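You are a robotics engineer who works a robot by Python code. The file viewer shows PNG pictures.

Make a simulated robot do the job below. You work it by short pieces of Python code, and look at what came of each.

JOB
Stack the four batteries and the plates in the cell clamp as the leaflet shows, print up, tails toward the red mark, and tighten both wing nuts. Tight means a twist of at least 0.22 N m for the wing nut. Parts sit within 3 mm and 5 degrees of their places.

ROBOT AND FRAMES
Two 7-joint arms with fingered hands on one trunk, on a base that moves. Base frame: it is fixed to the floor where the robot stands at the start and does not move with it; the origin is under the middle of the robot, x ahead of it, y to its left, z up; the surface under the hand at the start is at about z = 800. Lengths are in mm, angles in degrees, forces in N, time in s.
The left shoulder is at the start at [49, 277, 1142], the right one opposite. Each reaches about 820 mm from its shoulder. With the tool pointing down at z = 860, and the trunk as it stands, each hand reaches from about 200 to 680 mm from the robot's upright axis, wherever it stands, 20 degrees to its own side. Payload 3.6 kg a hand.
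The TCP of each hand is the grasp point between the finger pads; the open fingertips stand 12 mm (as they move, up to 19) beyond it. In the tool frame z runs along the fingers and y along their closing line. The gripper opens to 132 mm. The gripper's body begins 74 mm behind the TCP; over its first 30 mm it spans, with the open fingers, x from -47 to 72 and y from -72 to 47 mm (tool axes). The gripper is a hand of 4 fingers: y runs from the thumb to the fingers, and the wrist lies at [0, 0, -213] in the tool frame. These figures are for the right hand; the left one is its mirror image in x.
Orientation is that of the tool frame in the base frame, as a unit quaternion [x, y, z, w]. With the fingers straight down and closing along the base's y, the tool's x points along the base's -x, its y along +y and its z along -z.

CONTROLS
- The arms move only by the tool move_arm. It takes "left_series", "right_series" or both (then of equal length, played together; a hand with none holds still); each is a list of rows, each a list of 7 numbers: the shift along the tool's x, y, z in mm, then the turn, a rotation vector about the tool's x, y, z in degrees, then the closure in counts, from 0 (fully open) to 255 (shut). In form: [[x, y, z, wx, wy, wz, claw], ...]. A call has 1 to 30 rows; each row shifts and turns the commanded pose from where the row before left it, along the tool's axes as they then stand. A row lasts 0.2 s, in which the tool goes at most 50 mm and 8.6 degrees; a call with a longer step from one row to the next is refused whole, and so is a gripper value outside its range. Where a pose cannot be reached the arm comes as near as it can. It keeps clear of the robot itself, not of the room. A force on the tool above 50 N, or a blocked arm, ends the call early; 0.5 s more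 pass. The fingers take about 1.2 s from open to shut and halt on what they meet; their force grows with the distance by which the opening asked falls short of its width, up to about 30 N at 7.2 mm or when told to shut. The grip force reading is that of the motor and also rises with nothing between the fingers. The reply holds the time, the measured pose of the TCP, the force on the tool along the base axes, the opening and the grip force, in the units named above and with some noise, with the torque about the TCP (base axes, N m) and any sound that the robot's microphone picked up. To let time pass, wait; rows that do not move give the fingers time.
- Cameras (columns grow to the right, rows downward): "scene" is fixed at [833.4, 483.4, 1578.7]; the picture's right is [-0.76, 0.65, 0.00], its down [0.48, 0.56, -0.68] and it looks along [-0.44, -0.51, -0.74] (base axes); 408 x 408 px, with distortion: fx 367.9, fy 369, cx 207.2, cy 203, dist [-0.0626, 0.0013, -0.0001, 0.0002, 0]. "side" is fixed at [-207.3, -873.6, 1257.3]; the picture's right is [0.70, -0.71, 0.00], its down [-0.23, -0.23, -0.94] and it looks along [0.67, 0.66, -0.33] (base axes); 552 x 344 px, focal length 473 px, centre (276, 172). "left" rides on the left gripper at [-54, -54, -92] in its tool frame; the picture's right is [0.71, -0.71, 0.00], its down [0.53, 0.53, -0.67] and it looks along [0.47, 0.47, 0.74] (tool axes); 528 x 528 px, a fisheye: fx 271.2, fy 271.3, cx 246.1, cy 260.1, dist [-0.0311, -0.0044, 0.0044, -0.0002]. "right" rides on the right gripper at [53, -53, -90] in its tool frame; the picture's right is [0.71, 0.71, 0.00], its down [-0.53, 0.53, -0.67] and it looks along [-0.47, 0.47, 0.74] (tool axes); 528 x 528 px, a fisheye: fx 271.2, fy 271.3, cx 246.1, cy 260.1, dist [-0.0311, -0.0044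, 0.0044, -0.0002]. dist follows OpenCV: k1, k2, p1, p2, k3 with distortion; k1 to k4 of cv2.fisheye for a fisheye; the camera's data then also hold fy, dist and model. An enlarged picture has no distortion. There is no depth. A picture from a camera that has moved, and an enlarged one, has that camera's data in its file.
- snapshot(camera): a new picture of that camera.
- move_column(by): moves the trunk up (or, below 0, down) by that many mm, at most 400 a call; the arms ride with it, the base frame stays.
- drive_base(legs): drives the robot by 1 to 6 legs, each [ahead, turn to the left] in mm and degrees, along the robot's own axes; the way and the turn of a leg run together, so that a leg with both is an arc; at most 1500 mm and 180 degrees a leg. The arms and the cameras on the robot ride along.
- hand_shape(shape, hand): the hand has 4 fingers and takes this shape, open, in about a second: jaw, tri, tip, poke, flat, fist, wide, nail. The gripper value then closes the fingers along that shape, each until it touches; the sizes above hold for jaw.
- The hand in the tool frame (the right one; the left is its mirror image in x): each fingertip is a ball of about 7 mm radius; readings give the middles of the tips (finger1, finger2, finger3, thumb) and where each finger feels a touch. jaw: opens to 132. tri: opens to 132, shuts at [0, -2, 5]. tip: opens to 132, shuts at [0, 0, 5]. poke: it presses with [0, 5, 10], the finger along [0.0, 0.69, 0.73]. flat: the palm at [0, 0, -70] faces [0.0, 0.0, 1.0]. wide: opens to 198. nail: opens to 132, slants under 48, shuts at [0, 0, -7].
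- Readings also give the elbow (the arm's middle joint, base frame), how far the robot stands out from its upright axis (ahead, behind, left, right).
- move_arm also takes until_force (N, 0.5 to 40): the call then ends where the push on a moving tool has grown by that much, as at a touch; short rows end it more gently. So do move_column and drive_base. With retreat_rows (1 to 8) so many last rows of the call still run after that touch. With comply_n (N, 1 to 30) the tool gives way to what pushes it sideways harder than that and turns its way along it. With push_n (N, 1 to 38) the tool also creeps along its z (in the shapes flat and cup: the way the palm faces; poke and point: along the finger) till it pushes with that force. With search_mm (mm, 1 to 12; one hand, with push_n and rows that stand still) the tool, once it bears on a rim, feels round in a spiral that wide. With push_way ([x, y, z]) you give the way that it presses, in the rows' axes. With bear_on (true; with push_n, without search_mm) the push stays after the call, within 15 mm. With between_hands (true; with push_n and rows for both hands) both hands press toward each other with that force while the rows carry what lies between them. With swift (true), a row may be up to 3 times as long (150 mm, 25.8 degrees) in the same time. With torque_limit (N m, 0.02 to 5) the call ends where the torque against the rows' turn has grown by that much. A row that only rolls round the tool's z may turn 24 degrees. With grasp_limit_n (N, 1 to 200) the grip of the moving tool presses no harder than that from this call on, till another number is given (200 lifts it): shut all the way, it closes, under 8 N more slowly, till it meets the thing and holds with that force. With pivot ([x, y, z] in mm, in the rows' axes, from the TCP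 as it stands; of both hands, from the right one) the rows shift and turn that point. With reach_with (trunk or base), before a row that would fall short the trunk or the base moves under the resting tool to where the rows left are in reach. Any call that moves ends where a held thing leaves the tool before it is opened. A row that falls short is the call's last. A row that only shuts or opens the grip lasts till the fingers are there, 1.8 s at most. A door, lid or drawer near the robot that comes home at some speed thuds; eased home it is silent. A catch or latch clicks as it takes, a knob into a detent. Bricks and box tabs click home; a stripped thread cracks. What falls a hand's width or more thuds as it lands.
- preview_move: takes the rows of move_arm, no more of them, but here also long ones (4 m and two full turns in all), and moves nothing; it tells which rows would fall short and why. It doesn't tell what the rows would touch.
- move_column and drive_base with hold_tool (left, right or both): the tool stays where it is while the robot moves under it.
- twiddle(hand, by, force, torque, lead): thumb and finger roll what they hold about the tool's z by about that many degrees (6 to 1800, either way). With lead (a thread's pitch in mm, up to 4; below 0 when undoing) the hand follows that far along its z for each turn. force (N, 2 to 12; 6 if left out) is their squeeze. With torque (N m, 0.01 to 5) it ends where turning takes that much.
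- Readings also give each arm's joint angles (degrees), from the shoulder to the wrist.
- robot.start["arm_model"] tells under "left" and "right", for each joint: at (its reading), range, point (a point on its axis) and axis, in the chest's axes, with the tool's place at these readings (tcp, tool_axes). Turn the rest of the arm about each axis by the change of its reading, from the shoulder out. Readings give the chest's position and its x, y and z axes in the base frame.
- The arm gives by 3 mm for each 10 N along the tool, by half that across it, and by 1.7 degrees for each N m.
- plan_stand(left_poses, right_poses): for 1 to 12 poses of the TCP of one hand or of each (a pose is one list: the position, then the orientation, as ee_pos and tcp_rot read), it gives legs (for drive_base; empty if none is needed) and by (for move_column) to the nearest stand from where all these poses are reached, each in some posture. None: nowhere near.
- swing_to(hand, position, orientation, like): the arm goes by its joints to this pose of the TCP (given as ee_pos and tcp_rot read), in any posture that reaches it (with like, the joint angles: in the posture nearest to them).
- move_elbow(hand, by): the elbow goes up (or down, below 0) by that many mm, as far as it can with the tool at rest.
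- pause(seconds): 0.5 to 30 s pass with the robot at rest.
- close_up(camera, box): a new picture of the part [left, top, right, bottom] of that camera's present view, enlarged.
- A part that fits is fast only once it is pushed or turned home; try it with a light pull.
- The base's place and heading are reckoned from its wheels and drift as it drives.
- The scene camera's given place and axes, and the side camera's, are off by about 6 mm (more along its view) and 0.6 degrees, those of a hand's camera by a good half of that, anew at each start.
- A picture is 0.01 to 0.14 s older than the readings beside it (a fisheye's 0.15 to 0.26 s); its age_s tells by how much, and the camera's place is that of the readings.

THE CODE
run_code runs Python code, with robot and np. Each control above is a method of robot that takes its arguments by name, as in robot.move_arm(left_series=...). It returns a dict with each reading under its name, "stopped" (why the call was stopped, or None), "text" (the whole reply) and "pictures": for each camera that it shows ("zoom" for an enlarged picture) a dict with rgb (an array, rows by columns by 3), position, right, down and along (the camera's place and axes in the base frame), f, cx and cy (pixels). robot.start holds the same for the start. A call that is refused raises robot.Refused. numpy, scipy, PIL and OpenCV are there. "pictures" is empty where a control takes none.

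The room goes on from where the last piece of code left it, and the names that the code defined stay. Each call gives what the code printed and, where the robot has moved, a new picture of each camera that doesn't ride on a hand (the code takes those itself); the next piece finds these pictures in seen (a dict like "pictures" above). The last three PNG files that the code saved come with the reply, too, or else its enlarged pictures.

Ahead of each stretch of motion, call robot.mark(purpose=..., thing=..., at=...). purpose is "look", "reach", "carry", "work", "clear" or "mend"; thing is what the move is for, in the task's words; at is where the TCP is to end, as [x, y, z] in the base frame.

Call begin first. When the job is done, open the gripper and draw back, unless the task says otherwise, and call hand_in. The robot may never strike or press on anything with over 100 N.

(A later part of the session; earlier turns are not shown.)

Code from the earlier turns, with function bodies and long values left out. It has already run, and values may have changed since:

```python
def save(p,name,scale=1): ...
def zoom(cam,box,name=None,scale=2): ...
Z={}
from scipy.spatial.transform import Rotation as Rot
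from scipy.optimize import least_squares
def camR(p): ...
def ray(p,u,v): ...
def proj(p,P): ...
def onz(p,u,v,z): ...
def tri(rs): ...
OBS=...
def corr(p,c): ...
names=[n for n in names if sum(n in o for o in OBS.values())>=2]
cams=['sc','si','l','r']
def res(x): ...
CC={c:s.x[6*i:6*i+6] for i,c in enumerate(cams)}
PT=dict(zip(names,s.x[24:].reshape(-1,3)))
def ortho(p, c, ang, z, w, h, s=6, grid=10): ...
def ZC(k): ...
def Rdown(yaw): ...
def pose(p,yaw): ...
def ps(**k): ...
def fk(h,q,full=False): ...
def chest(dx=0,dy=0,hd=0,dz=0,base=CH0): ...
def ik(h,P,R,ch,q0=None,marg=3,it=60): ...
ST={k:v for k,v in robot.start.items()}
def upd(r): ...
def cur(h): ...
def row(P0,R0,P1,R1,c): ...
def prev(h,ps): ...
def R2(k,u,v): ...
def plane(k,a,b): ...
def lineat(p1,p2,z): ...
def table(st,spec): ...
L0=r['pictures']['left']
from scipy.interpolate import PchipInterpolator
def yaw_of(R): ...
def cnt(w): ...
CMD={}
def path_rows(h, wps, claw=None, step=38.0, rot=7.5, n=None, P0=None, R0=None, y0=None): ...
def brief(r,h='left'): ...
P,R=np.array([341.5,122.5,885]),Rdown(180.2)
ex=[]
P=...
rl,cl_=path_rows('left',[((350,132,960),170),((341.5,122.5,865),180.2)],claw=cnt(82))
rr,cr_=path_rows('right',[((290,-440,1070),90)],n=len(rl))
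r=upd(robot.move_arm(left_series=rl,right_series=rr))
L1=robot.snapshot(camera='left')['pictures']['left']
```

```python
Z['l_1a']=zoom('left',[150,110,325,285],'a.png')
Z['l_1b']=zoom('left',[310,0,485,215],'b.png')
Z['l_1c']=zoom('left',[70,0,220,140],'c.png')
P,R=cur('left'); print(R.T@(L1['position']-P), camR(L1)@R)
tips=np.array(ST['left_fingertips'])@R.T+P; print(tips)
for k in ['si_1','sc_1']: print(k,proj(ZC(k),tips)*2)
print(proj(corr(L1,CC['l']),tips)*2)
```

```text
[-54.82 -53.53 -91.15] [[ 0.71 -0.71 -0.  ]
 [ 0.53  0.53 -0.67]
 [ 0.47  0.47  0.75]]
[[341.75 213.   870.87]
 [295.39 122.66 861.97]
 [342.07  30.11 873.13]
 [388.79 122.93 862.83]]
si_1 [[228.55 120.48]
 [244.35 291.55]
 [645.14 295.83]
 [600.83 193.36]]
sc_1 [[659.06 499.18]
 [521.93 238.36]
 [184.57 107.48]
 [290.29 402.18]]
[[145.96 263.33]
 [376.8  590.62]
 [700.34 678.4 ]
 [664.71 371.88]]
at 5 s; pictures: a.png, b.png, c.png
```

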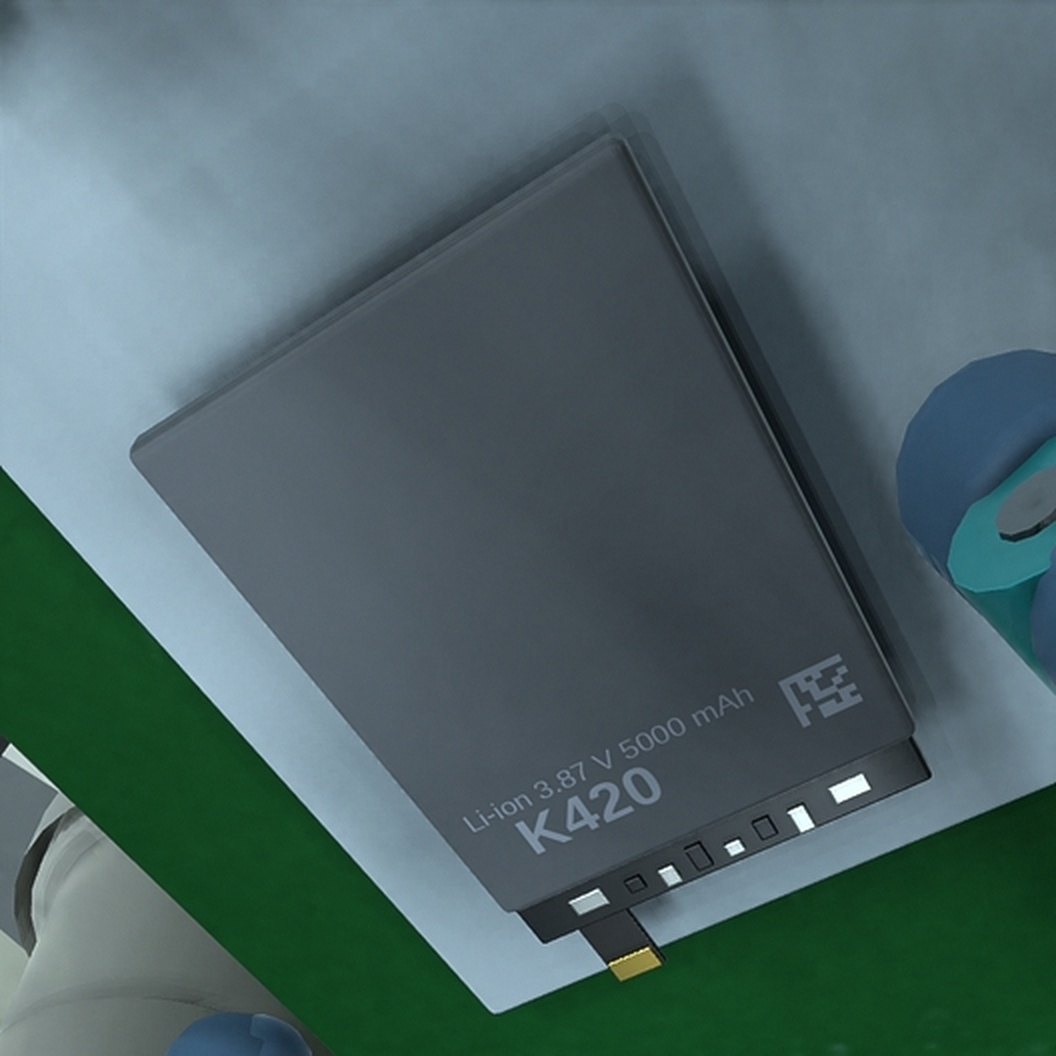

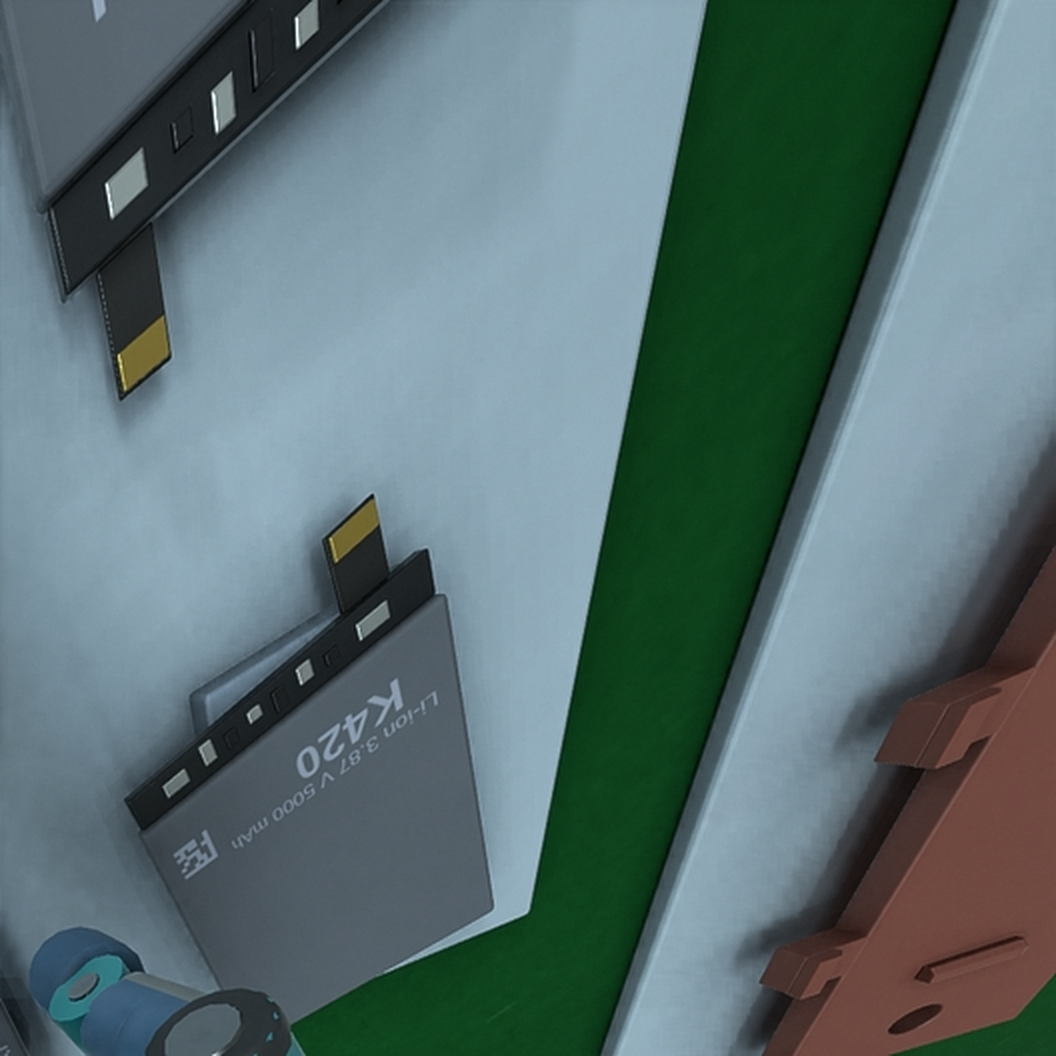

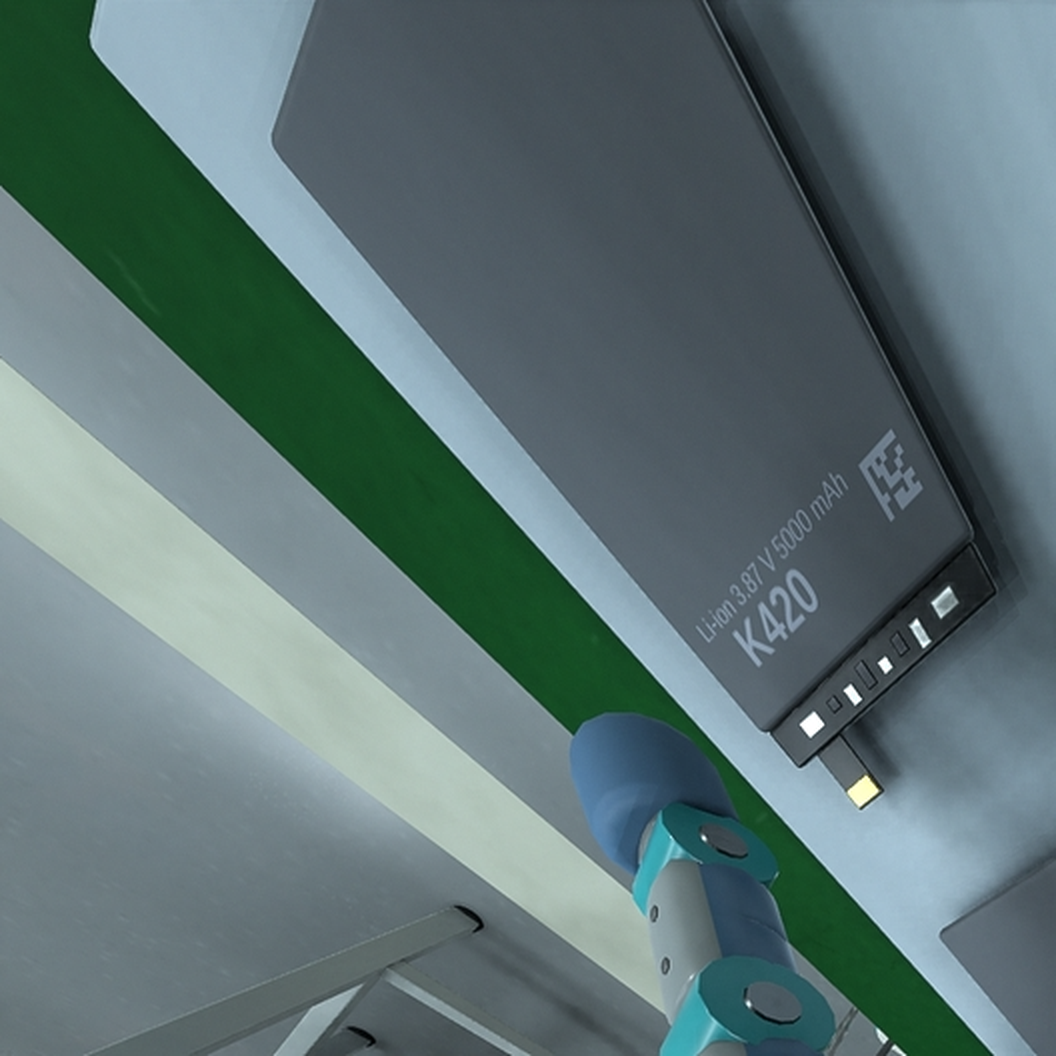

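```python
print(L0['position'],L1['position'],Z['l_1a']['position'],Z['l_1b']['position'])
def fkb(h):
    p,r=fk(h,ST[h+'_joint angles']); c=np.array(ST['chest position']);A=np.array(ST['chest axes']).T; return A@p+c,A@r
print(fkb('left')[0],cur('left')[0])
OBS['l_1a']=dict(T2=(494,1015),B2hl=(545,943),B2hr=(931,776),B2g=(636,963),B2bl=(131,461),B2br=(618,144))
OBS['l_1b']=dict(T1=(529,913),B1g=(355,529),B3g=(145,354),B1hl=(428,549),B1hr=(125,800),B1bl=(493,908),P1a=(915,1019),B3hl=(69,293))
OBS['l_1c']=dict(T3=(90,43),B4g=(864,791),B4hl=(803,767),B4hr=(996,591),B4bl=(272,143),B2bl=(941,937))
Z['l_1f']=L1
OBS['l_1f']=dict(pB=(839,747),pA=(829,802),bBf=(861,567),U1=(974,493))
def BA(extra=None,show=True):
    global names,CC,PT
    names=sorted({n for o in OBS.values() for n in o}); names=[n for n in names if sum(n in o for o in OBS.values())>=2]
    P0=np.array([PT[n] if n in PT else tri([ray(ZC(k),o[n][0]/2,o[n][1]/2) for k,o in OBS.items() if n in o])[0] for n in names])
    def res(x):
        C={c:x[6*i:6*i+6] for i,c in enumerate(cams)}; P=x[24:].reshape(-1,3); out=[]
        for k,o in OBS.items():
            q=corr(Z[k],C[k.split('_')[0]]); ns=[n for n in o if n in names]
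            X=P[[names.index(n) for n in ns]]
            dist=np.linalg.norm(X-q['position'],axis=1)[:,None]
            sg=np.hypot(0.6,0.2*q['f']/dist*np.array([1.6 if n[-2:] in('bl','br') else 1 for n in ns])[:,None])
            out.append(((proj(q,X)-np.array([o[n] for n in ns])/2)/sg).ravel())
        for c in cams:
            s=1 if c in('sc','si') else .55
            out.append(C[c]/(np.array([3.5,3.5,6,.4,.4,.4])*s))
        for g in (['T1','T2','T3','T4','U1','U2','U3'],['P1a','P1b','P2a','P2b','P3a','P3b'],['cAf','cAn','cBf','cBn'],['pA','pB']):
            z=P[[names.index(n) for n in g],2]; out.append((z-z.mean())/0.2)
        for k,X,uv,sg in (extra or []):
            q=corr(Z[k],C[k.split('_')[0]]); out.append(((proj(q,X)-np.array(uv)/2)/(sg*q['f']/np.linalg.norm(X-q['position']))).ravel())
        return np.concatenate(out)
    s=least_squares(res,np.r_[np.concatenate([CC[c] for c in cams]),P0.ravel()],loss='soft_l1')
    CC={c:s.x[6*i:6*i+6] for i,c in enumerate(cams)};PT=dict(zip(names,s.x[24:].reshape(-1,3)))
    print(np.sqrt(np.mean(s.fun**2)),np.abs(s.fun).max())
    for c in cams: print(c,CC[c])
    for n in ['pA','pB','cAf','T1','B2bl','B2br','B2hl','B2hr','P2a']: print(n,PT[n])
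    return s
s=BA()
for k in ['si_1','sc_1','l_1f']: print(k,proj(ZC(k),tips)*2)
```

```text
[ 478.6  159.7 1218. ] [395.5 178.1 958.3] [395.5 178.1 958.3] [395.5 178.1 958.3]
[341.63 124.63 868.74] [342.  123.  867.3]
0.7154439220466646 3.7977910897595395
sc [ 2.25 -1.98 -4.65 -0.49 -0.1   0.48]
si [  0.23   8.03 -11.27   0.24   0.31   0.25]
l [ 1.05 -1.75 -2.74  0.37 -0.06 -0.14]
r [ -0.14  -0.59 -12.53   0.1    0.34   0.05]
pA [ 331.82 -205.33  889.32]
pB [365.75 -77.34 889.37]
cAf [ 352.15 -224.94  821.09]
T1 [485.94  17.47 802.58]
B2bl [321.06 169.01 818.48]
B2br [378.09 153.98 817.91]
B2hl [300.31  88.49 817.19]
B2hr [355.81  73.65 816.91]
P2a [598.11  91.96 820.13]
si_1 [[236.68 114.66]
 [253.06 283.34]
 [650.07 287.23]
 [605.65 186.66]]
sc_1 [[654.82 503.81]
 [518.59 244.03]
 [182.97 113.7 ]
 [288.12 407.2 ]]
l_1f [[147.35 266.69]
 [374.19 586.21]
 [694.13 673.34]
 [654.95 370.9 ]]
at 5 s; pictures: none, as the robot has not moved
```

```python
Z['si_1t']=zoom('side',[118,140,190,185],'a.png')
Z['sc_1t']=zoom('scene',[228,188,296,256],'b.png')
Z['l_1t']=zoom('left',[30,90,430,380],'c.png')
for k in ['si_1t','sc_1t','l_1t']: print(k,Z[k]['f'],proj(ZC(k),tips)*2)
```

```text
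si_1t 3612.5 [[188.28 318.56]
 [211.95 562.2 ]
 [785.4  567.82]
 [721.24 422.56]]
sc_1t 2195.7 [[713.44 691.41]
 [532.66 346.65]
 [ 87.25 173.69]
 [226.8  563.2 ]]
l_1t 220.3 [[232.76 347.61]
 [504.5  674.25]
 [781.17 754.77]
 [743.46 490.23]]
at 5 s; pictures: a.png, b.png, c.png
```

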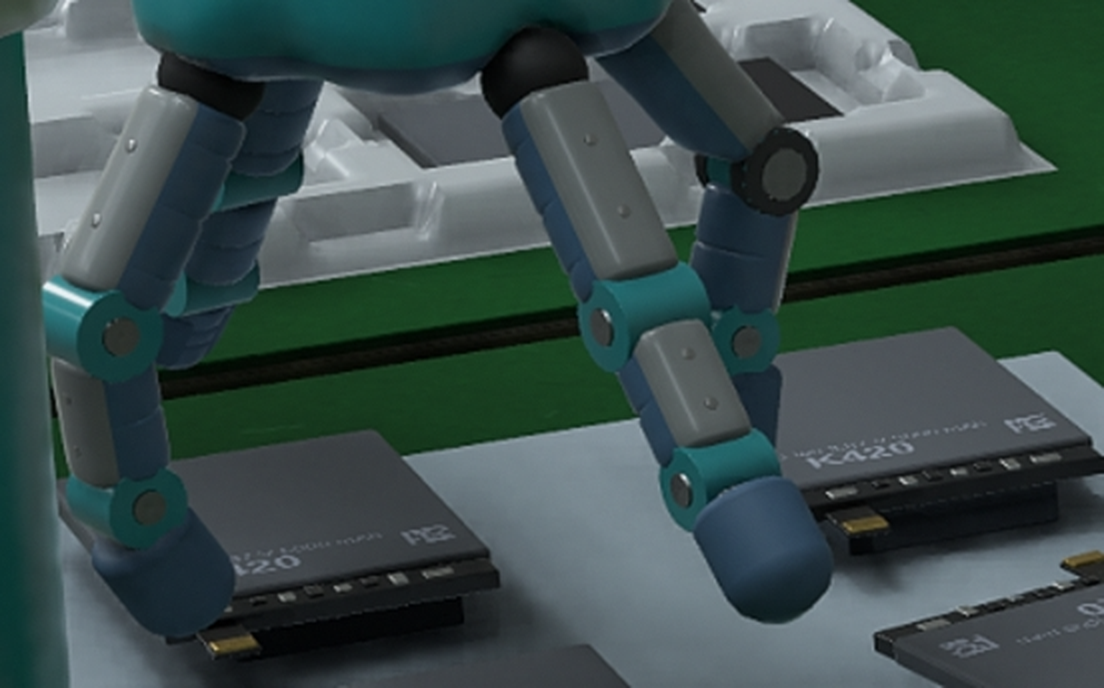

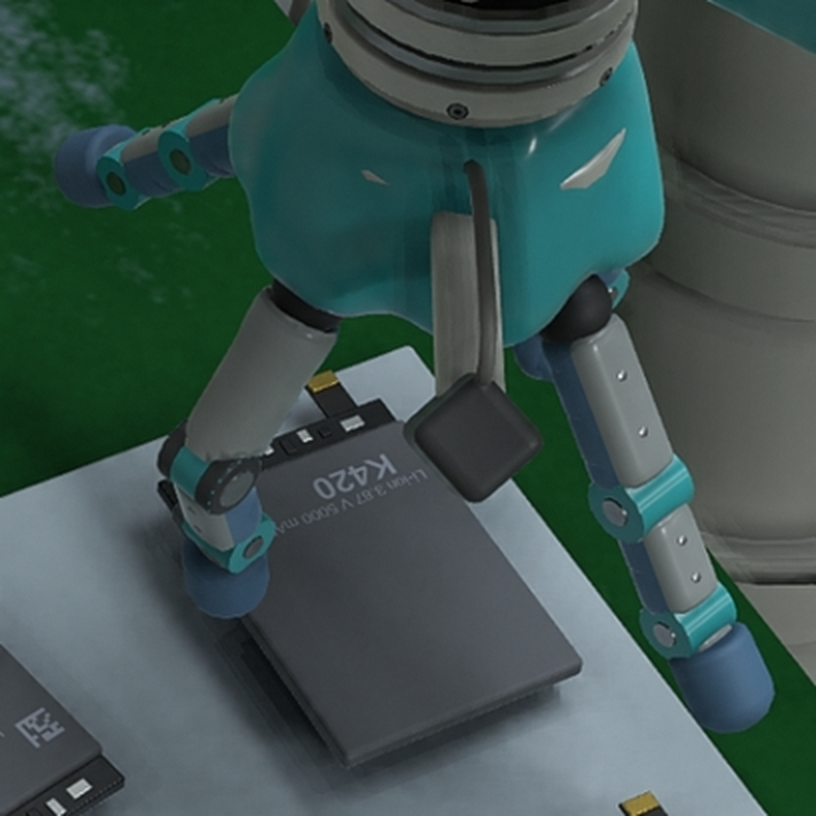

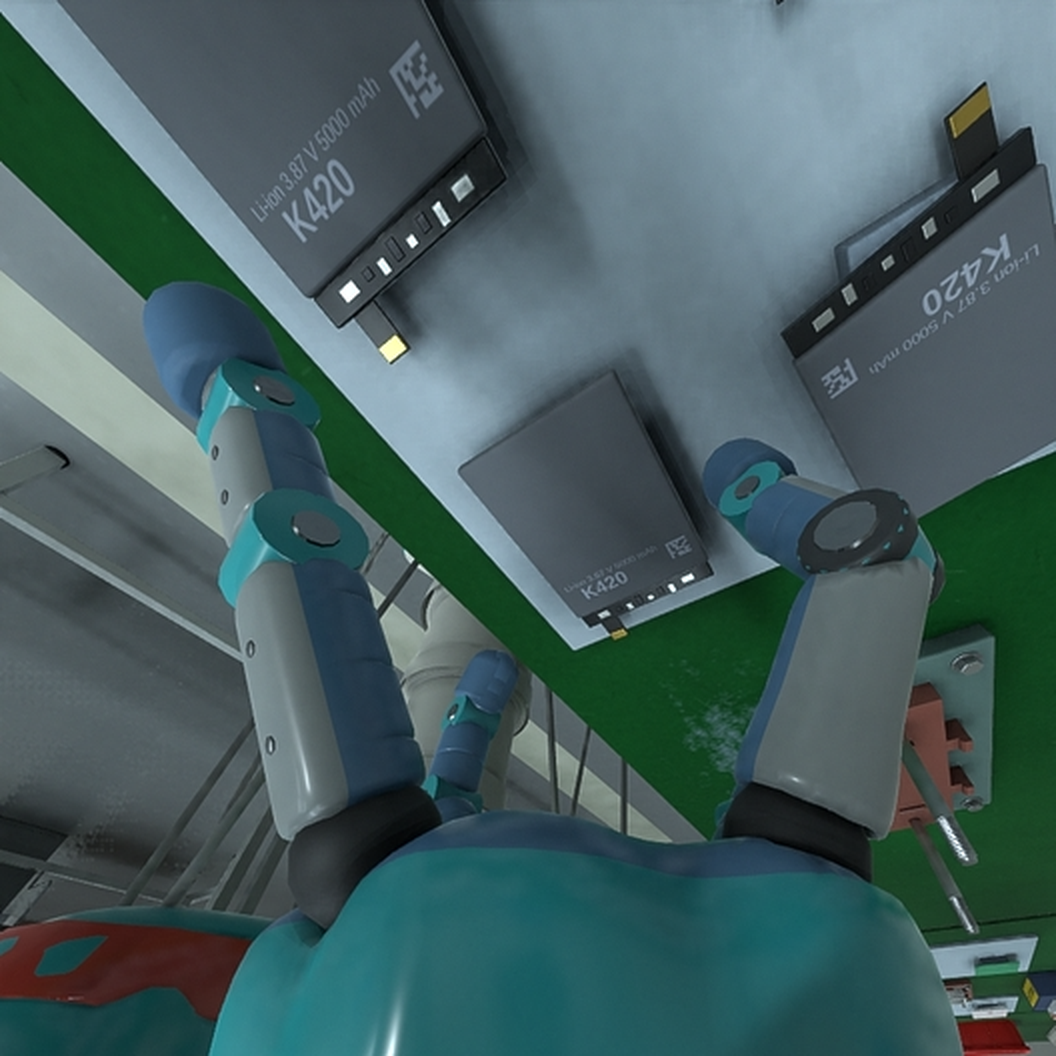

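```python
OBS['si_1t']=dict(f3=(777,570),f2=(183,584),B4g=(238,640),B3g=(866,523),B4hr=(499,574),B1hr=(874,637),T4=(1058,351),thJ=(746,342))
OBS['sc_1t']=dict(f3=(88,172),th=(227,577),f1=(728,688),T2=(413,346),B2g=(323,381),B2hl=(382,401),B1hr=(125,780),B4g=(642,805),f1J=(664,634),f1K=(614,511),thJ2=(254,548),thK=(233,485))
OBS['l_1t']=dict(f2=(494,674),th=(745,480),f1=(208,340),f1J=(274,390),f1K=(315,528),thJ2=(747,487),thK=(845,521),pB=(964,858),bBf=(969,667))
VP={'l_1':['l_1a','l_1b','l_1c','l_1f','l_1t'],'l_0':['l_bat','l_clamp'],'r_0':['r_clamp','r_pl','r_bat']}
def shift(q,d):
    q=dict(q); R=camR(q)@Rot.from_rotvec(np.radians(d[3:])).as_matrix().T; q['right'],q['down'],q['along']=R; q['position']=q['position']+d[:3]; return q
DV={v:np.zeros(6) for v in VP}
def ZC(k,C=None,D=None):
    q=corr(Z[k],(C or CC)[k.split('_')[0]])
    for v in VP:
        if k in VP[v]: q=shift(q,(D or DV)[v])
    return q
def BA():
    global names,CC,PT,DV
    names=sorted({n for o in OBS.values() for n in o}); names=[n for n in names if sum(n in o for o in OBS.values())>=2]
    P0=np.array([PT[n] if n in PT else tri([ray(ZC(k),o[n][0]/2,o[n][1]/2) for k,o in OBS.items() if n in o])[0] for n in names])
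    vs=list(VP); n0=24+6*len(vs)
    def res(x):
        C={c:x[6*i:6*i+6] for i,c in enumerate(cams)}; D={v:x[24+6*i:30+6*i] for i,v in enumerate(vs)}; P=x[n0:].reshape(-1,3); out=[]
        for k,o in OBS.items():
            q=ZC(k,C,D); ns=[n for n in o if n in names]
            X=P[[names.index(n) for n in ns]]
            dist=np.linalg.norm(X-q['position'],axis=1)[:,None]
            sg=np.hypot(0.6,0.2*q['f']/dist*np.array([1.6 if n[-2:] in('bl','br') else 4 if n in('f1','f2','f3','th') else 1 for n in ns])[:,None])
            out.append(((proj(q,X)-np.array([o[n] for n in ns])/2)/sg).ravel())
        for c in cams:
            s=1 if c in('sc','si') else .55
            out.append(C[c]/(np.array([3.5,3.5,6,.4,.4,.4])*s))
        for v in vs: out.append(D[v]/np.array([1.5,1.5,1.5,.15,.15,.15]))
        for g in (['T1','T2','T3','T4','U1','U2','U3'],['P1a','P1b','P2a','P2b','P3a','P3b'],['cAf','cAn','cBf','cBn'],['pA','pB']):
            z=P[[names.index(n) for n in g],2]; out.append((z-z.mean())/0.2)
        return np.concatenate(out)
    s=least_squares(res,np.r_[np.concatenate([CC[c] for c in cams]),np.concatenate([DV.get(v,np.zeros(6)) for v in vs]),P0.ravel()],loss='soft_l1')
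    CC={c:s.x[6*i:6*i+6] for i,c in enumerate(cams)};DV={v:s.x[24+6*i:30+6*i] for i,v in enumerate(vs)};PT=dict(zip(names,s.x[n0:].reshape(-1,3)))
    print(np.sqrt(np.mean(s.fun**2)),np.abs(s.fun).max())
    for c in cams: print(c,CC[c])
    print(DV)
    for n in ['pA','pB','cAf','T1','B2bl','B2br','B2hl','B2hr','P2a']: print(n,PT[n])
    return s
s=BA()
print(np.linalg.norm(PT['pA']-PT['pB']))
P,R=cur('left')
for n,t in zip(['f1','f2','f3','th'],ST['left_fingertips']): print(n,R.T@(PT[n]-P),t)
for n in ['f1J','f1K','thJ2','thK']: print(n,R.T@(PT[n]-P))
print('cam',R.T@(ZC('l_1f')['position']-P))
```

```text
0.7636019024789156 5.324669596260944
sc [ 2.75 -0.52  1.97 -0.57 -0.07  0.49]
si [-0.92  6.49 -1.51  0.23  0.33  0.28]
l [ 1.2  -1.31 -2.2   0.24 -0.08 -0.08]
r [ 0.24  0.53 -9.03  0.07  0.28  0.06]
{'l_1': array([ 1.11,  0.04,  1.09, -0.11,  0.04,  0.03]), 'l_0': array([ 0.05, -0.07, -1.44, -0.02, -0.  , -0.03]), 'r_0': array([-0.24, -0.04,  0.77, -0.03, -0.09, -0.03])}
pA [ 333.35 -202.75  890.62]
pB [366.93 -75.66 890.61]
cAf [ 353.52 -222.23  823.02]
T1 [486.19  18.3  804.74]
B2bl [322.48 168.42 820.41]
B2br [379.1  153.57 819.84]
B2hl [301.99  88.66 819.08]
B2hr [357.06  73.86 818.92]
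P2a [597.36  92.2  822.18]
131.4408424500397
f1 [-91.47  -0.81  -7.67] [-90.0, 0.0, -3.7]
f2 [-0.55 49.93  6.37] [0.2, 46.6, 5.4]
f3 [92.26 -0.19 -7.01] [92.9, 0.2, -5.7]
th [ -1.07 -49.28   4.34] [0.2, -46.8, 4.4]
f1J [-78.2   -6.9  -17.28]
f1K [-61.34  -7.95 -40.46]
thJ2 [ -7.99 -50.   -11.67]
thK [ -8.14 -59.19 -36.93]
cam [-55.72 -57.22 -93.01]
at 5 s; pictures: none, as the robot has not moved
```

```python
def Rt(yaw,tilt=0): return Rdown(yaw)@Rot.from_euler('y',tilt,degrees=True).as_matrix()
def path_rows(h,wps,claw=None,step=38.,rot=7.5,n=None,tilt=None,Rend=None,cfr=(0,0.7)):
    P,R=cur(h); y=yaw_of(R); ref=CMD[h]['yaw']; y+=360*round((ref-y)/360)
    if tilt is None: tilt=CMD[h].get('tilt',0)
    K=np.array([np.r_[P,y]]+[np.r_[p,w] for p,w in wps])
    seg=np.maximum(np.linalg.norm(np.diff(K[:,:3],axis=0),axis=1)/step,np.abs(np.diff(K[:,3]))/rot)+1e-6
    s=np.r_[0,np.cumsum(seg)]; f=PchipInterpolator(s,K,axis=0)
    ss=np.linspace(0,s[-1],400); Q=f(ss)
    c=np.r_[0,np.cumsum(np.maximum(np.linalg.norm(np.diff(Q[:,:3],axis=0),axis=1)/step,np.abs(np.diff(Q[:,3]))/rot)+1e-9)]
    N=n or (int(np.ceil(c[-1]+1)) if c[-1]>1 else 1)
    w=np.ones(N)
    if N>=3: w[0]=w[-1]=0.5
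    t=np.cumsum(w)/w.sum()*c[-1]; Q=f(np.interp(t,c,ss))
    c0=CMD[h]['claw']; c1=c0 if claw is None else claw
    e0=Rot.from_matrix(Rdown(y).T@R).as_rotvec()
    e1=np.array([0,np.radians(tilt),0]) if Rend is None else Rot.from_matrix(Rdown(K[-1,3]).T@Rend).as_rotvec()
    rows=[]
    for i,q in enumerate(Q):
        fr=min(1,(i+1)/max(1,N*0.7)); fc=np.clip(((i+1)/N-cfr[0])/(cfr[1]-cfr[0]),0,1)
        R1=Rdown(q[3])@Rot.from_rotvec(e0*(1-fr)+e1*fr).as_matrix()
        rows.append(row(P,R,q[:3],R1,c0+(c1-c0)*fc)); P,R=q[:3],R1
    return rows,dict(pos=K[-1,:3],yaw=K[-1,3],claw=c1,tilt=tilt)
def brief(r,h='left'):
    P,R=cur(h)
    print('t',r['time_s'],'stopped',r['stopped'],'|',h,P,'yaw %.2f'%yaw_of(R),'tilt',np.degrees(R[:2,2]),'F',r[h+'_force'],'M',r[h+'_moment'],'w',r[h+'_grip_width'],'gf',r[h+'_gripper_force'])
    print('  q',r[h+'_joint angles'],'tips',r[h+'_fingertips'],'chest',r['chest position'],'base',r['robot x, y, heading'])
    known=set(robot.start.keys())
    for l in r['text'].split('\n'):
        if l.split(':')[0] not in known and 'joints allow' not in l: print('  >>',l)
def go(wps,h='left',claw=None,step=38.,rot=7.5,n=None,tilt=None,Rend=None,cfr=(0,0.7),pre=None,post=None,check=False,**kw):
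    rows,c=path_rows(h,wps,claw,step,rot,n,tilt,Rend,cfr)
    rows=(pre or [])+rows+(post or [])
    if check:
        t=robot.preview_move(**{h+'_series':rows})['text']
        if not t.startswith('every row'): print('NOT RUN:',t); return None
    r=upd(robot.move_arm(**{h+'_series':rows},**kw)); CMD[h]=c; brief(r,h); return r
def grip(c,h='left',n=1,**kw):
    r=upd(robot.move_arm(**{h+'_series':[[0,0,0,0,0,0,c]]*n},**kw)); CMD[h]['claw']=c; brief(r,h); return r
robot.mark(purpose='reach',thing='first battery',at=[340.2,120.3,823])
go([((340.2,120.3,845),180.1),((340.2,120.3,823),180.1)],tilt=-3,step=10,until_force=3)
Z['si_2']=zoom('side',[122,165,194,210],'a.png')
Z['sc_2']=zoom('scene',[228,205,296,273],'b.png')
Z['l_2']=robot.snapshot(camera='left')['pictures']['left']; save(Z['l_2'],'c.png',2)
P,R=cur('left'); print(R.T@(Z['l_2']['position']-P))
```

```text
t 7.6 stopped None | left [339.4 122.6 823.3] yaw 180.00 tilt [0.08 3.  ] F [-0.3, 0.1, 0.2] M [0.04, -0.05, 0.0] w 81.4 gf 0.1
  q [84.3, 41.7, -91.9, 120.2, -100.5, 75.1, 96.9] tips [[-90.0, 0.0, -3.7], [0.2, 46.6, 5.4], [92.0, 0.2, -6.7], [0.2, -46.8, 4.4]] chest [10.1, 0.8, 1122.5] base [2.2, -1.6, -0.1]
[-51.69 -54.33 -92.05]
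at 8 s; pictures: scene, side, a.png, b.png, c.png
```

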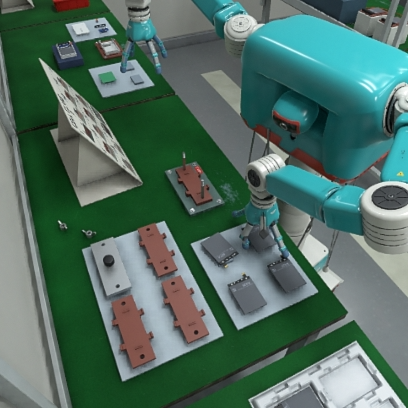

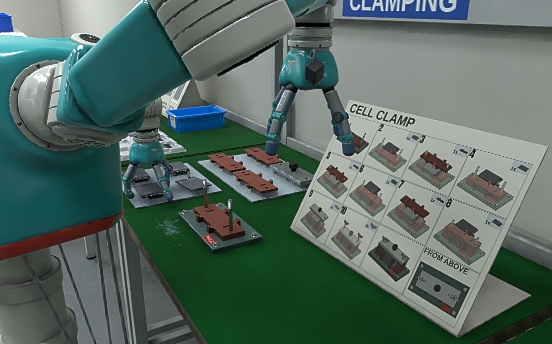

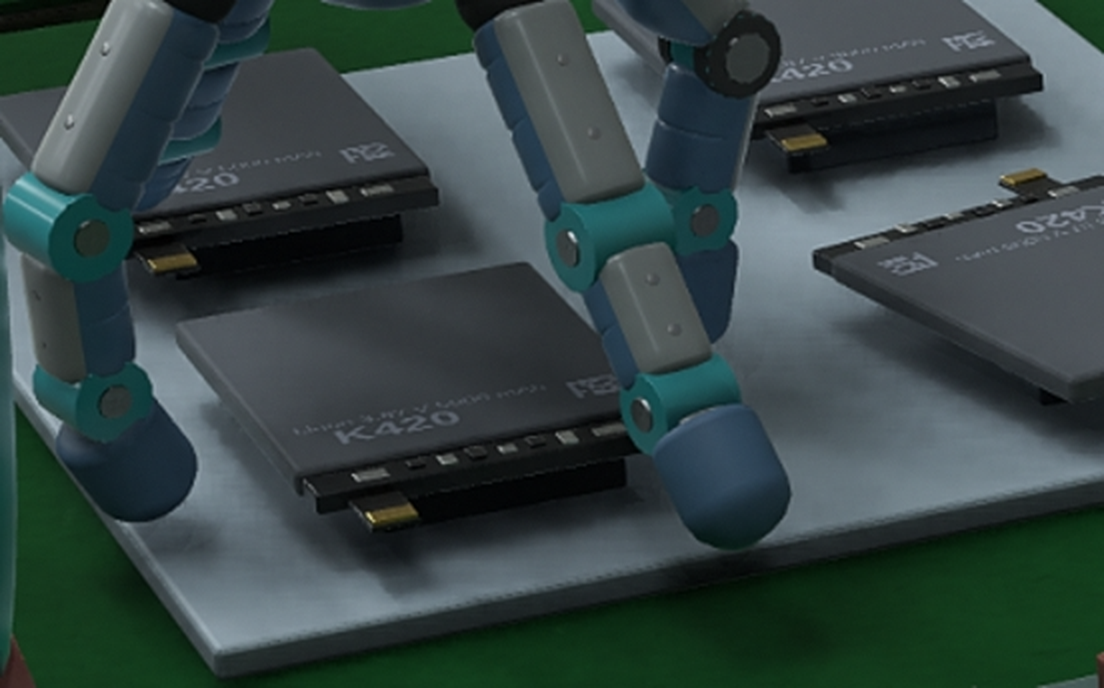

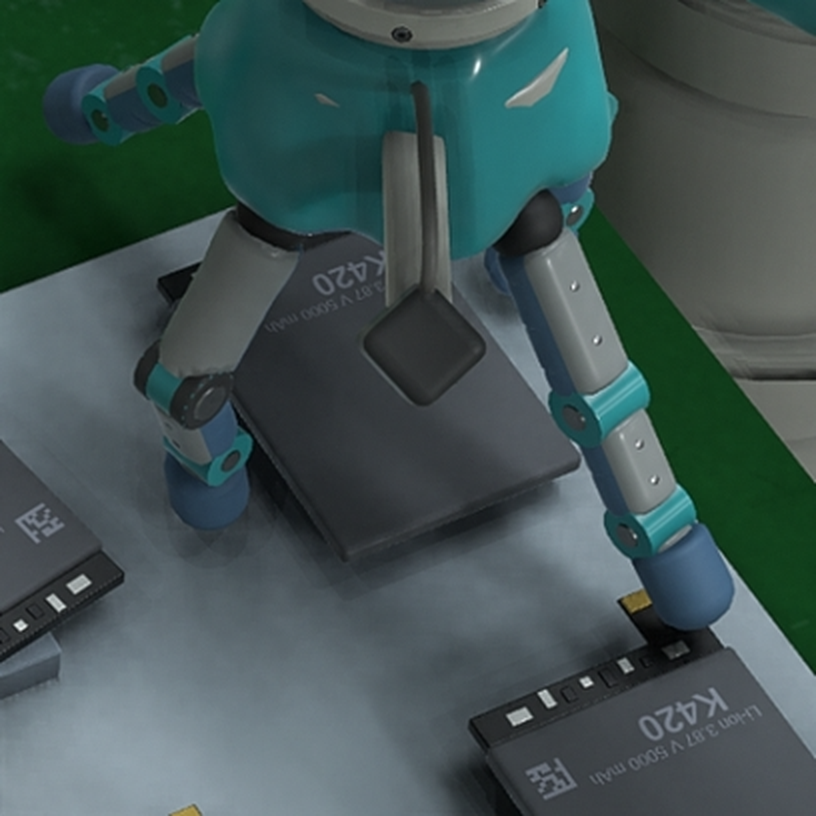

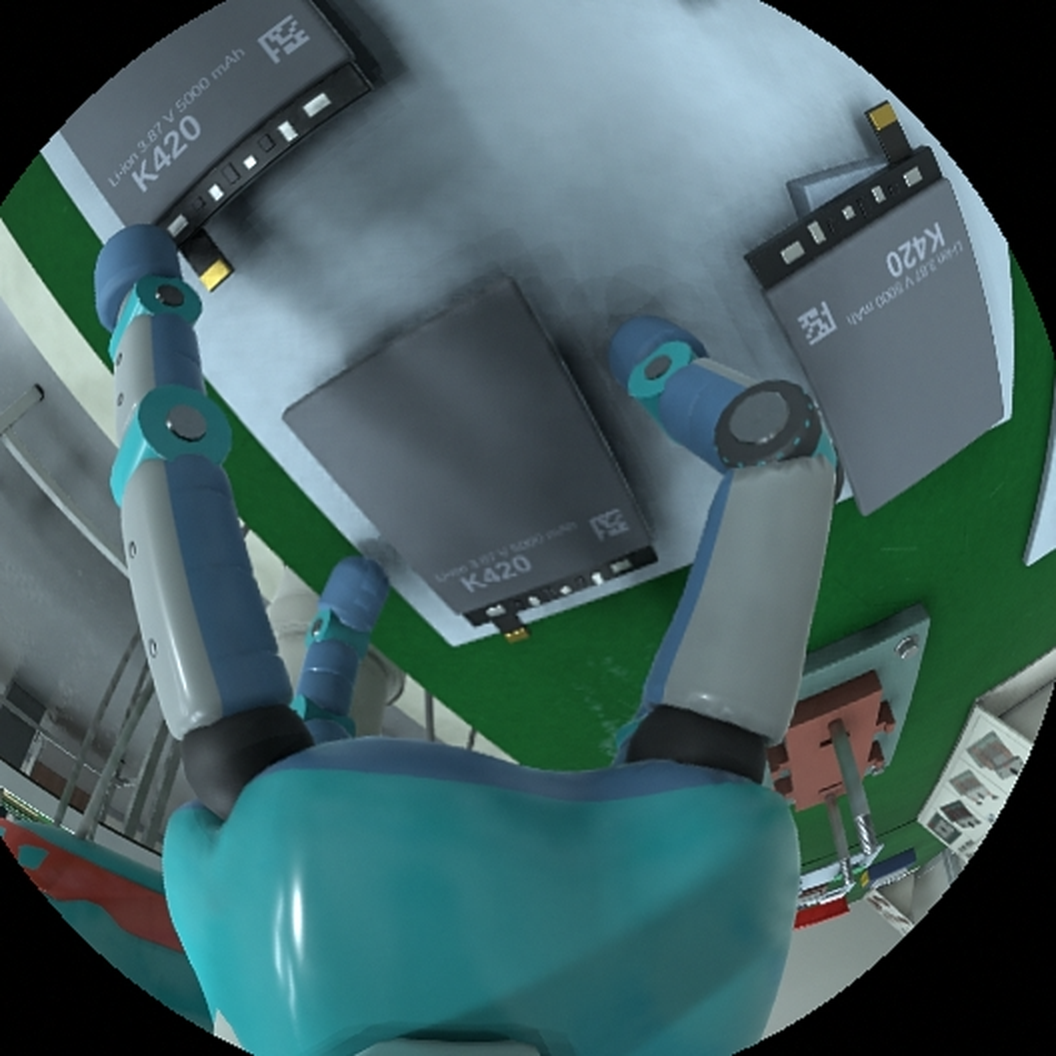

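```python
OBS['l_2']=dict(B1g=(882,116),B4g=(215,273),T1=(1011,417),T2=(453,645),B1hr=(745,257),B1hl=(929,146),B4hr=(372,88),B2hr=(657,559),B2g=(517,635),bBf=(910,650),U1=(1027,565),pB=(871,853),cBf=(877,673),
   f1Jb=(170,296),f1Kb=(187,423),thJb=(658,367),thKb=(759,417))
OBS['sc_2']=dict(f1Jb=(627,533),f1Kb=(573,415),thJb=(231,459),thKb=(207,402),B4g=(636,601),B1hr=(125,573),B4hr=(469,721),B2hr=(158,279),thb=(208,489),f3b=(78,106))
OBS['si_2']=dict(f3b=(735,495),f2b=(145,468),B2g=(391,516),B4g=(172,264),B3g=(802,142),B1g=(1022,177),T2=(219,660))
OBS['l_2'].update(f2b=(361,584),thb=(650,356))
VP['l_2']=['l_2']; DV['l_2']=np.zeros(6)
s=BA()
B2c=(PT['B2bl']+PT['B2br']+PT['B2hl']+PT['B2hr'])/4; print('B2',B2c)
for n in ['f2b','thb','f3b','f1Jb','f1J','thJb','thJ2']: print(n,PT[n])
print((PT['f2b']+PT['thb'])/2)
```

```text
0.9464804130979079 12.231240687547993
sc [ 1.92 -0.8   1.79 -0.55 -0.12  0.51]
si [-0.74  6.55 -1.7   0.25  0.33  0.23]
l [ 1.37 -1.57 -2.89  0.28 -0.06 -0.05]
r [ 0.13  0.31 -8.84  0.07  0.27  0.05]
{'l_1': array([ 0.54, -0.59,  0.42, -0.08,  0.01,  0.02]), 'l_0': array([-0.14, -0.04, -2.03, -0.02,  0.02, -0.05]), 'r_0': array([-0.26, -0.15,  0.65, -0.03, -0.09, -0.04]), 'l_2': array([0.56, 0.9 , 0.77, 0.01, 0.05, 0.03])}
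pA [ 333.35 -202.92  890.31]
pB [366.94 -75.87 890.32]
cAf [ 353.5  -222.38  822.63]
T1 [486.19  18.08 804.37]
B2bl [322.49 168.23 820.24]
B2br [379.09 153.38 819.59]
B2hl [301.99  88.5  818.84]
B2hr [357.13  73.72 818.52]
P2a [597.41  92.   821.7 ]
B2 [340.17 120.96 819.3 ]
f2b [290.23 121.35 816.93]
thb [388.81 121.85 817.37]
f3b [340.04  28.7  825.02]
f1Jb [346.49 197.91 844.82]
f1J [348.54 201.04 884.  ]
thJb [390.14 127.97 835.41]
thJ2 [392.   131.01 878.69]
[339.52 121.6  817.15]
at 8 s; pictures: none, as the robot has not moved
```

```python
r=grip(cnt(45),grasp_limit_n=10)
Z['si_3']=zoom('side',[122,165,194,210],'a.png')
Z['l_3']=zoom('left',[120,120,360,340],'b.png')
# residual check
for k,o in OBS.items():
    q=ZC(k)
    for n in o:
        if n in PT:
            e=proj(q,PT[n])[0]*2-o[n]
            if np.linalg.norm(e)>4: print(k,n,e)
```

```text
t 8.9 stopped None | left [339.4 122.6 823.2] yaw 180.00 tilt [0.08 3.  ] F [0.4, -0.3, -0.5] M [0.0, 0.01, -0.03] w 57.0 gf 9.9
  q [84.3, 41.7, -91.9, 120.2, -100.5, 75.1, 96.9] tips [[-85.9, 0.2, -0.6], [1.3, 34.9, 5.0], [86.6, 0.6, -0.7], [-0.3, -34.1, 5.5]] chest [10.1, 0.8, 1122.5] base [2.2, -1.6, -0.1]
  >> left_mean force: [-0.02, -0.24, 0.13]
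  >> left_touch: [-, [1.2, 30.8, 5.5], -, [-1.0, -30.1, 5.5]]
  >> right_mean force: [0.09, -0.29, 0.33]
si_1t B4g [-3.76  4.43]
sc_1t thK [0.32 8.36]
l_1t pB [5.22 2.89]
l_2 cBf [ 4.63 15.54]
sc_2 B4g [ 4.37 -0.24]
si_2 T2 [-2.09 -5.81]
at 9 s; pictures: scene, side, a.png, b.png
```

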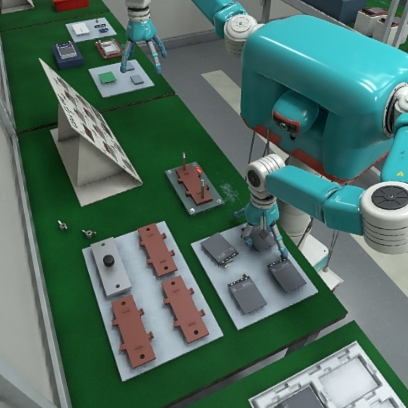

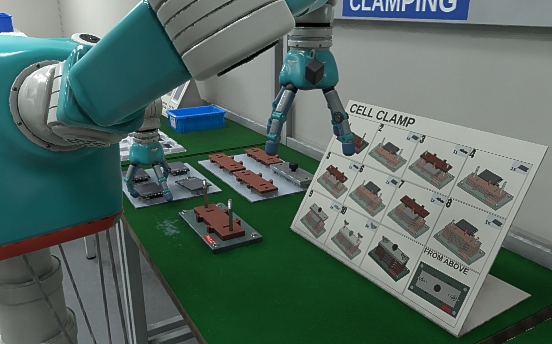

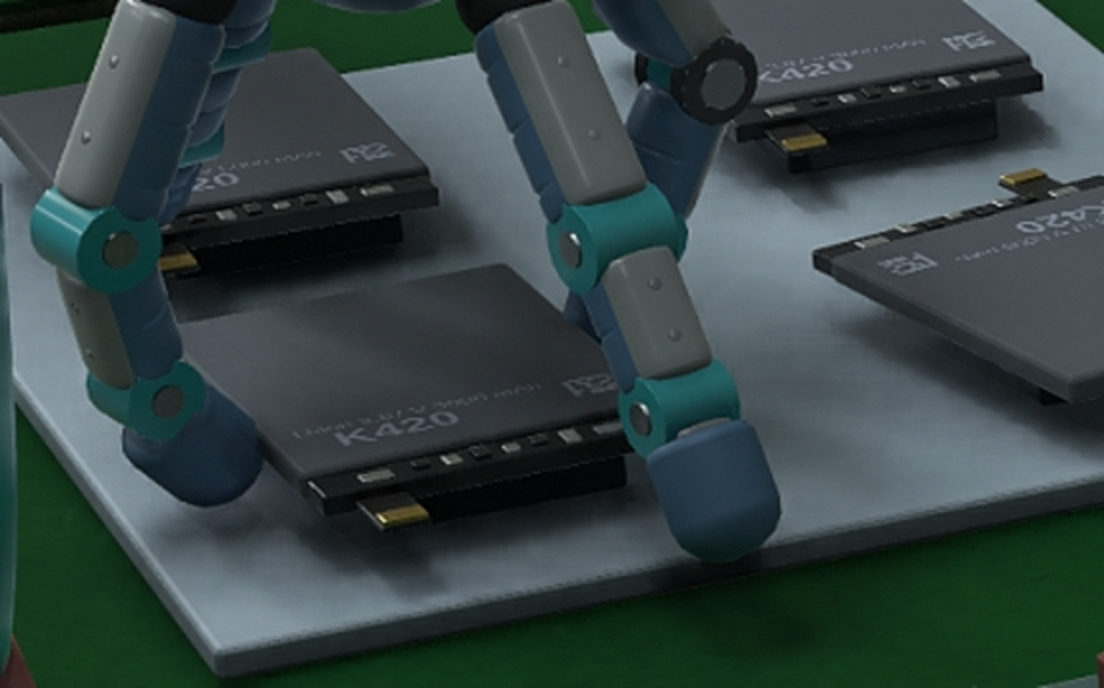

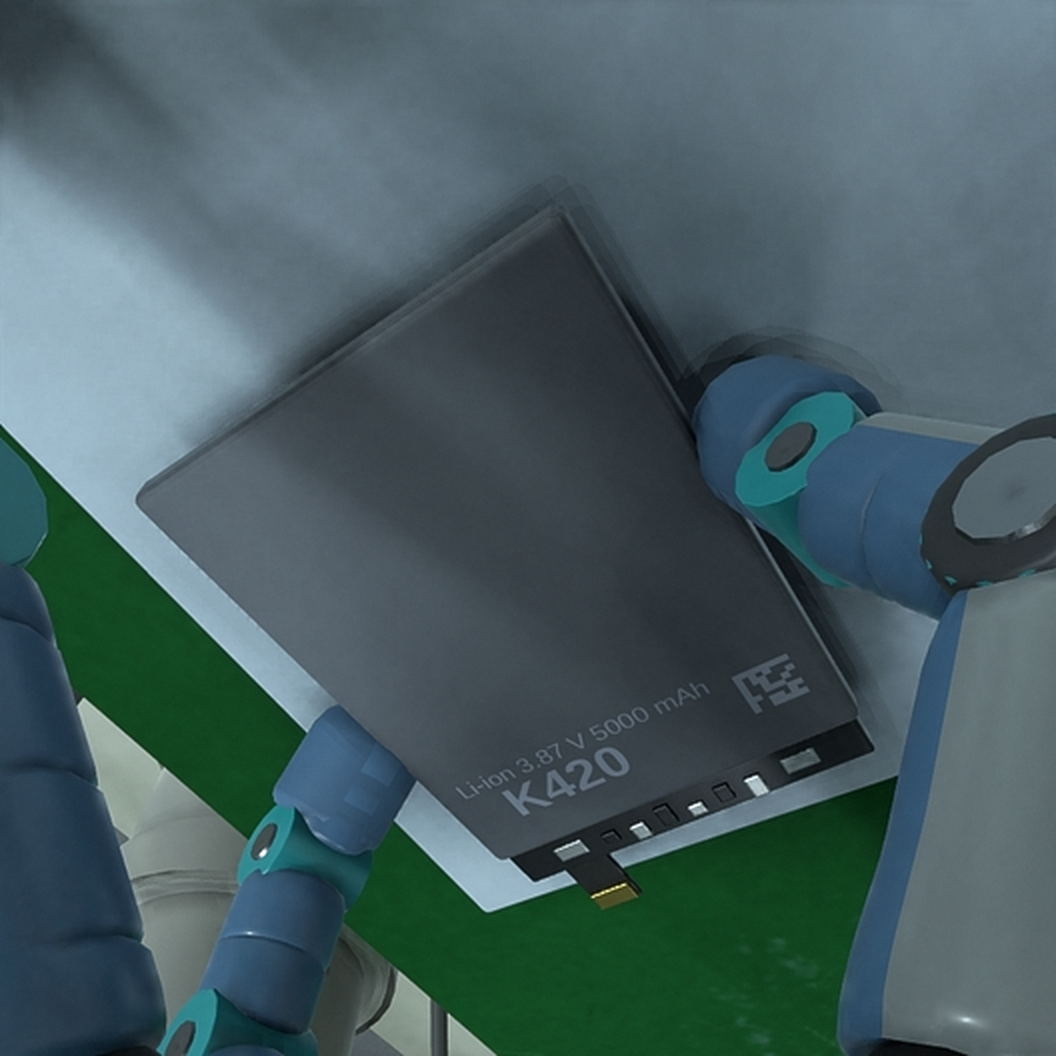

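```python
del OBS['l_2']['cBf'],OBS['sc_1t']['thK'],OBS['l_1t']['thK'],OBS['l_1t']['pB']
s=BA()
B2c=(PT['B2bl']+PT['B2br']+PT['B2hl']+PT['B2hr'])/4
im=ortho(ZC('l_1a'),B2c,75.0,819.9,120,76,s=10,grid=5); save(im,'a.png')
cb=(PT['B3bl']+PT['B3br']+PT['B3hl']+PT['B3hr'])/4
im=ortho(ZC('l_B3') if 0 else shift(corr(Z['l_B3'],CC['l']),DV['l_0']),cb,75.0,819.9,120,76,s=10,grid=5); save(im,'b.png')
Z['si_B']=zoom('side',[160,165,205,193],'c.png')
```

```text
0.724813043961763 3.2599028586830023
sc [ 2.18 -1.09  1.71 -0.53 -0.1   0.49]
si [-0.78  6.33 -1.81  0.27  0.33  0.24]
l [ 1.33 -1.66 -2.61  0.23 -0.06 -0.06]
r [ 0.11  0.3  -8.63  0.06  0.27  0.05]
{'l_1': array([ 0.49, -0.57,  0.36, -0.09, -0.02,  0.02]), 'l_0': array([-0.11, -0.01, -1.96, -0.  ,  0.04, -0.05]), 'r_0': array([-0.25, -0.16,  0.65, -0.03, -0.08, -0.04]), 'l_2': array([0.65, 0.85, 0.78, 0.03, 0.06, 0.03])}
pA [ 333.4  -202.9   890.17]
pB [366.99 -75.86 890.2 ]
cAf [ 353.54 -222.37  822.47]
T1 [486.23  18.08 804.09]
B2bl [322.56 168.29 819.94]
B2br [379.12 153.42 819.32]
B2hl [302.06  88.61 818.52]
B2hr [357.17  73.79 818.22]
P2a [597.48  91.98 821.44]
at 9 s; pictures: a.png, b.png, c.png
```

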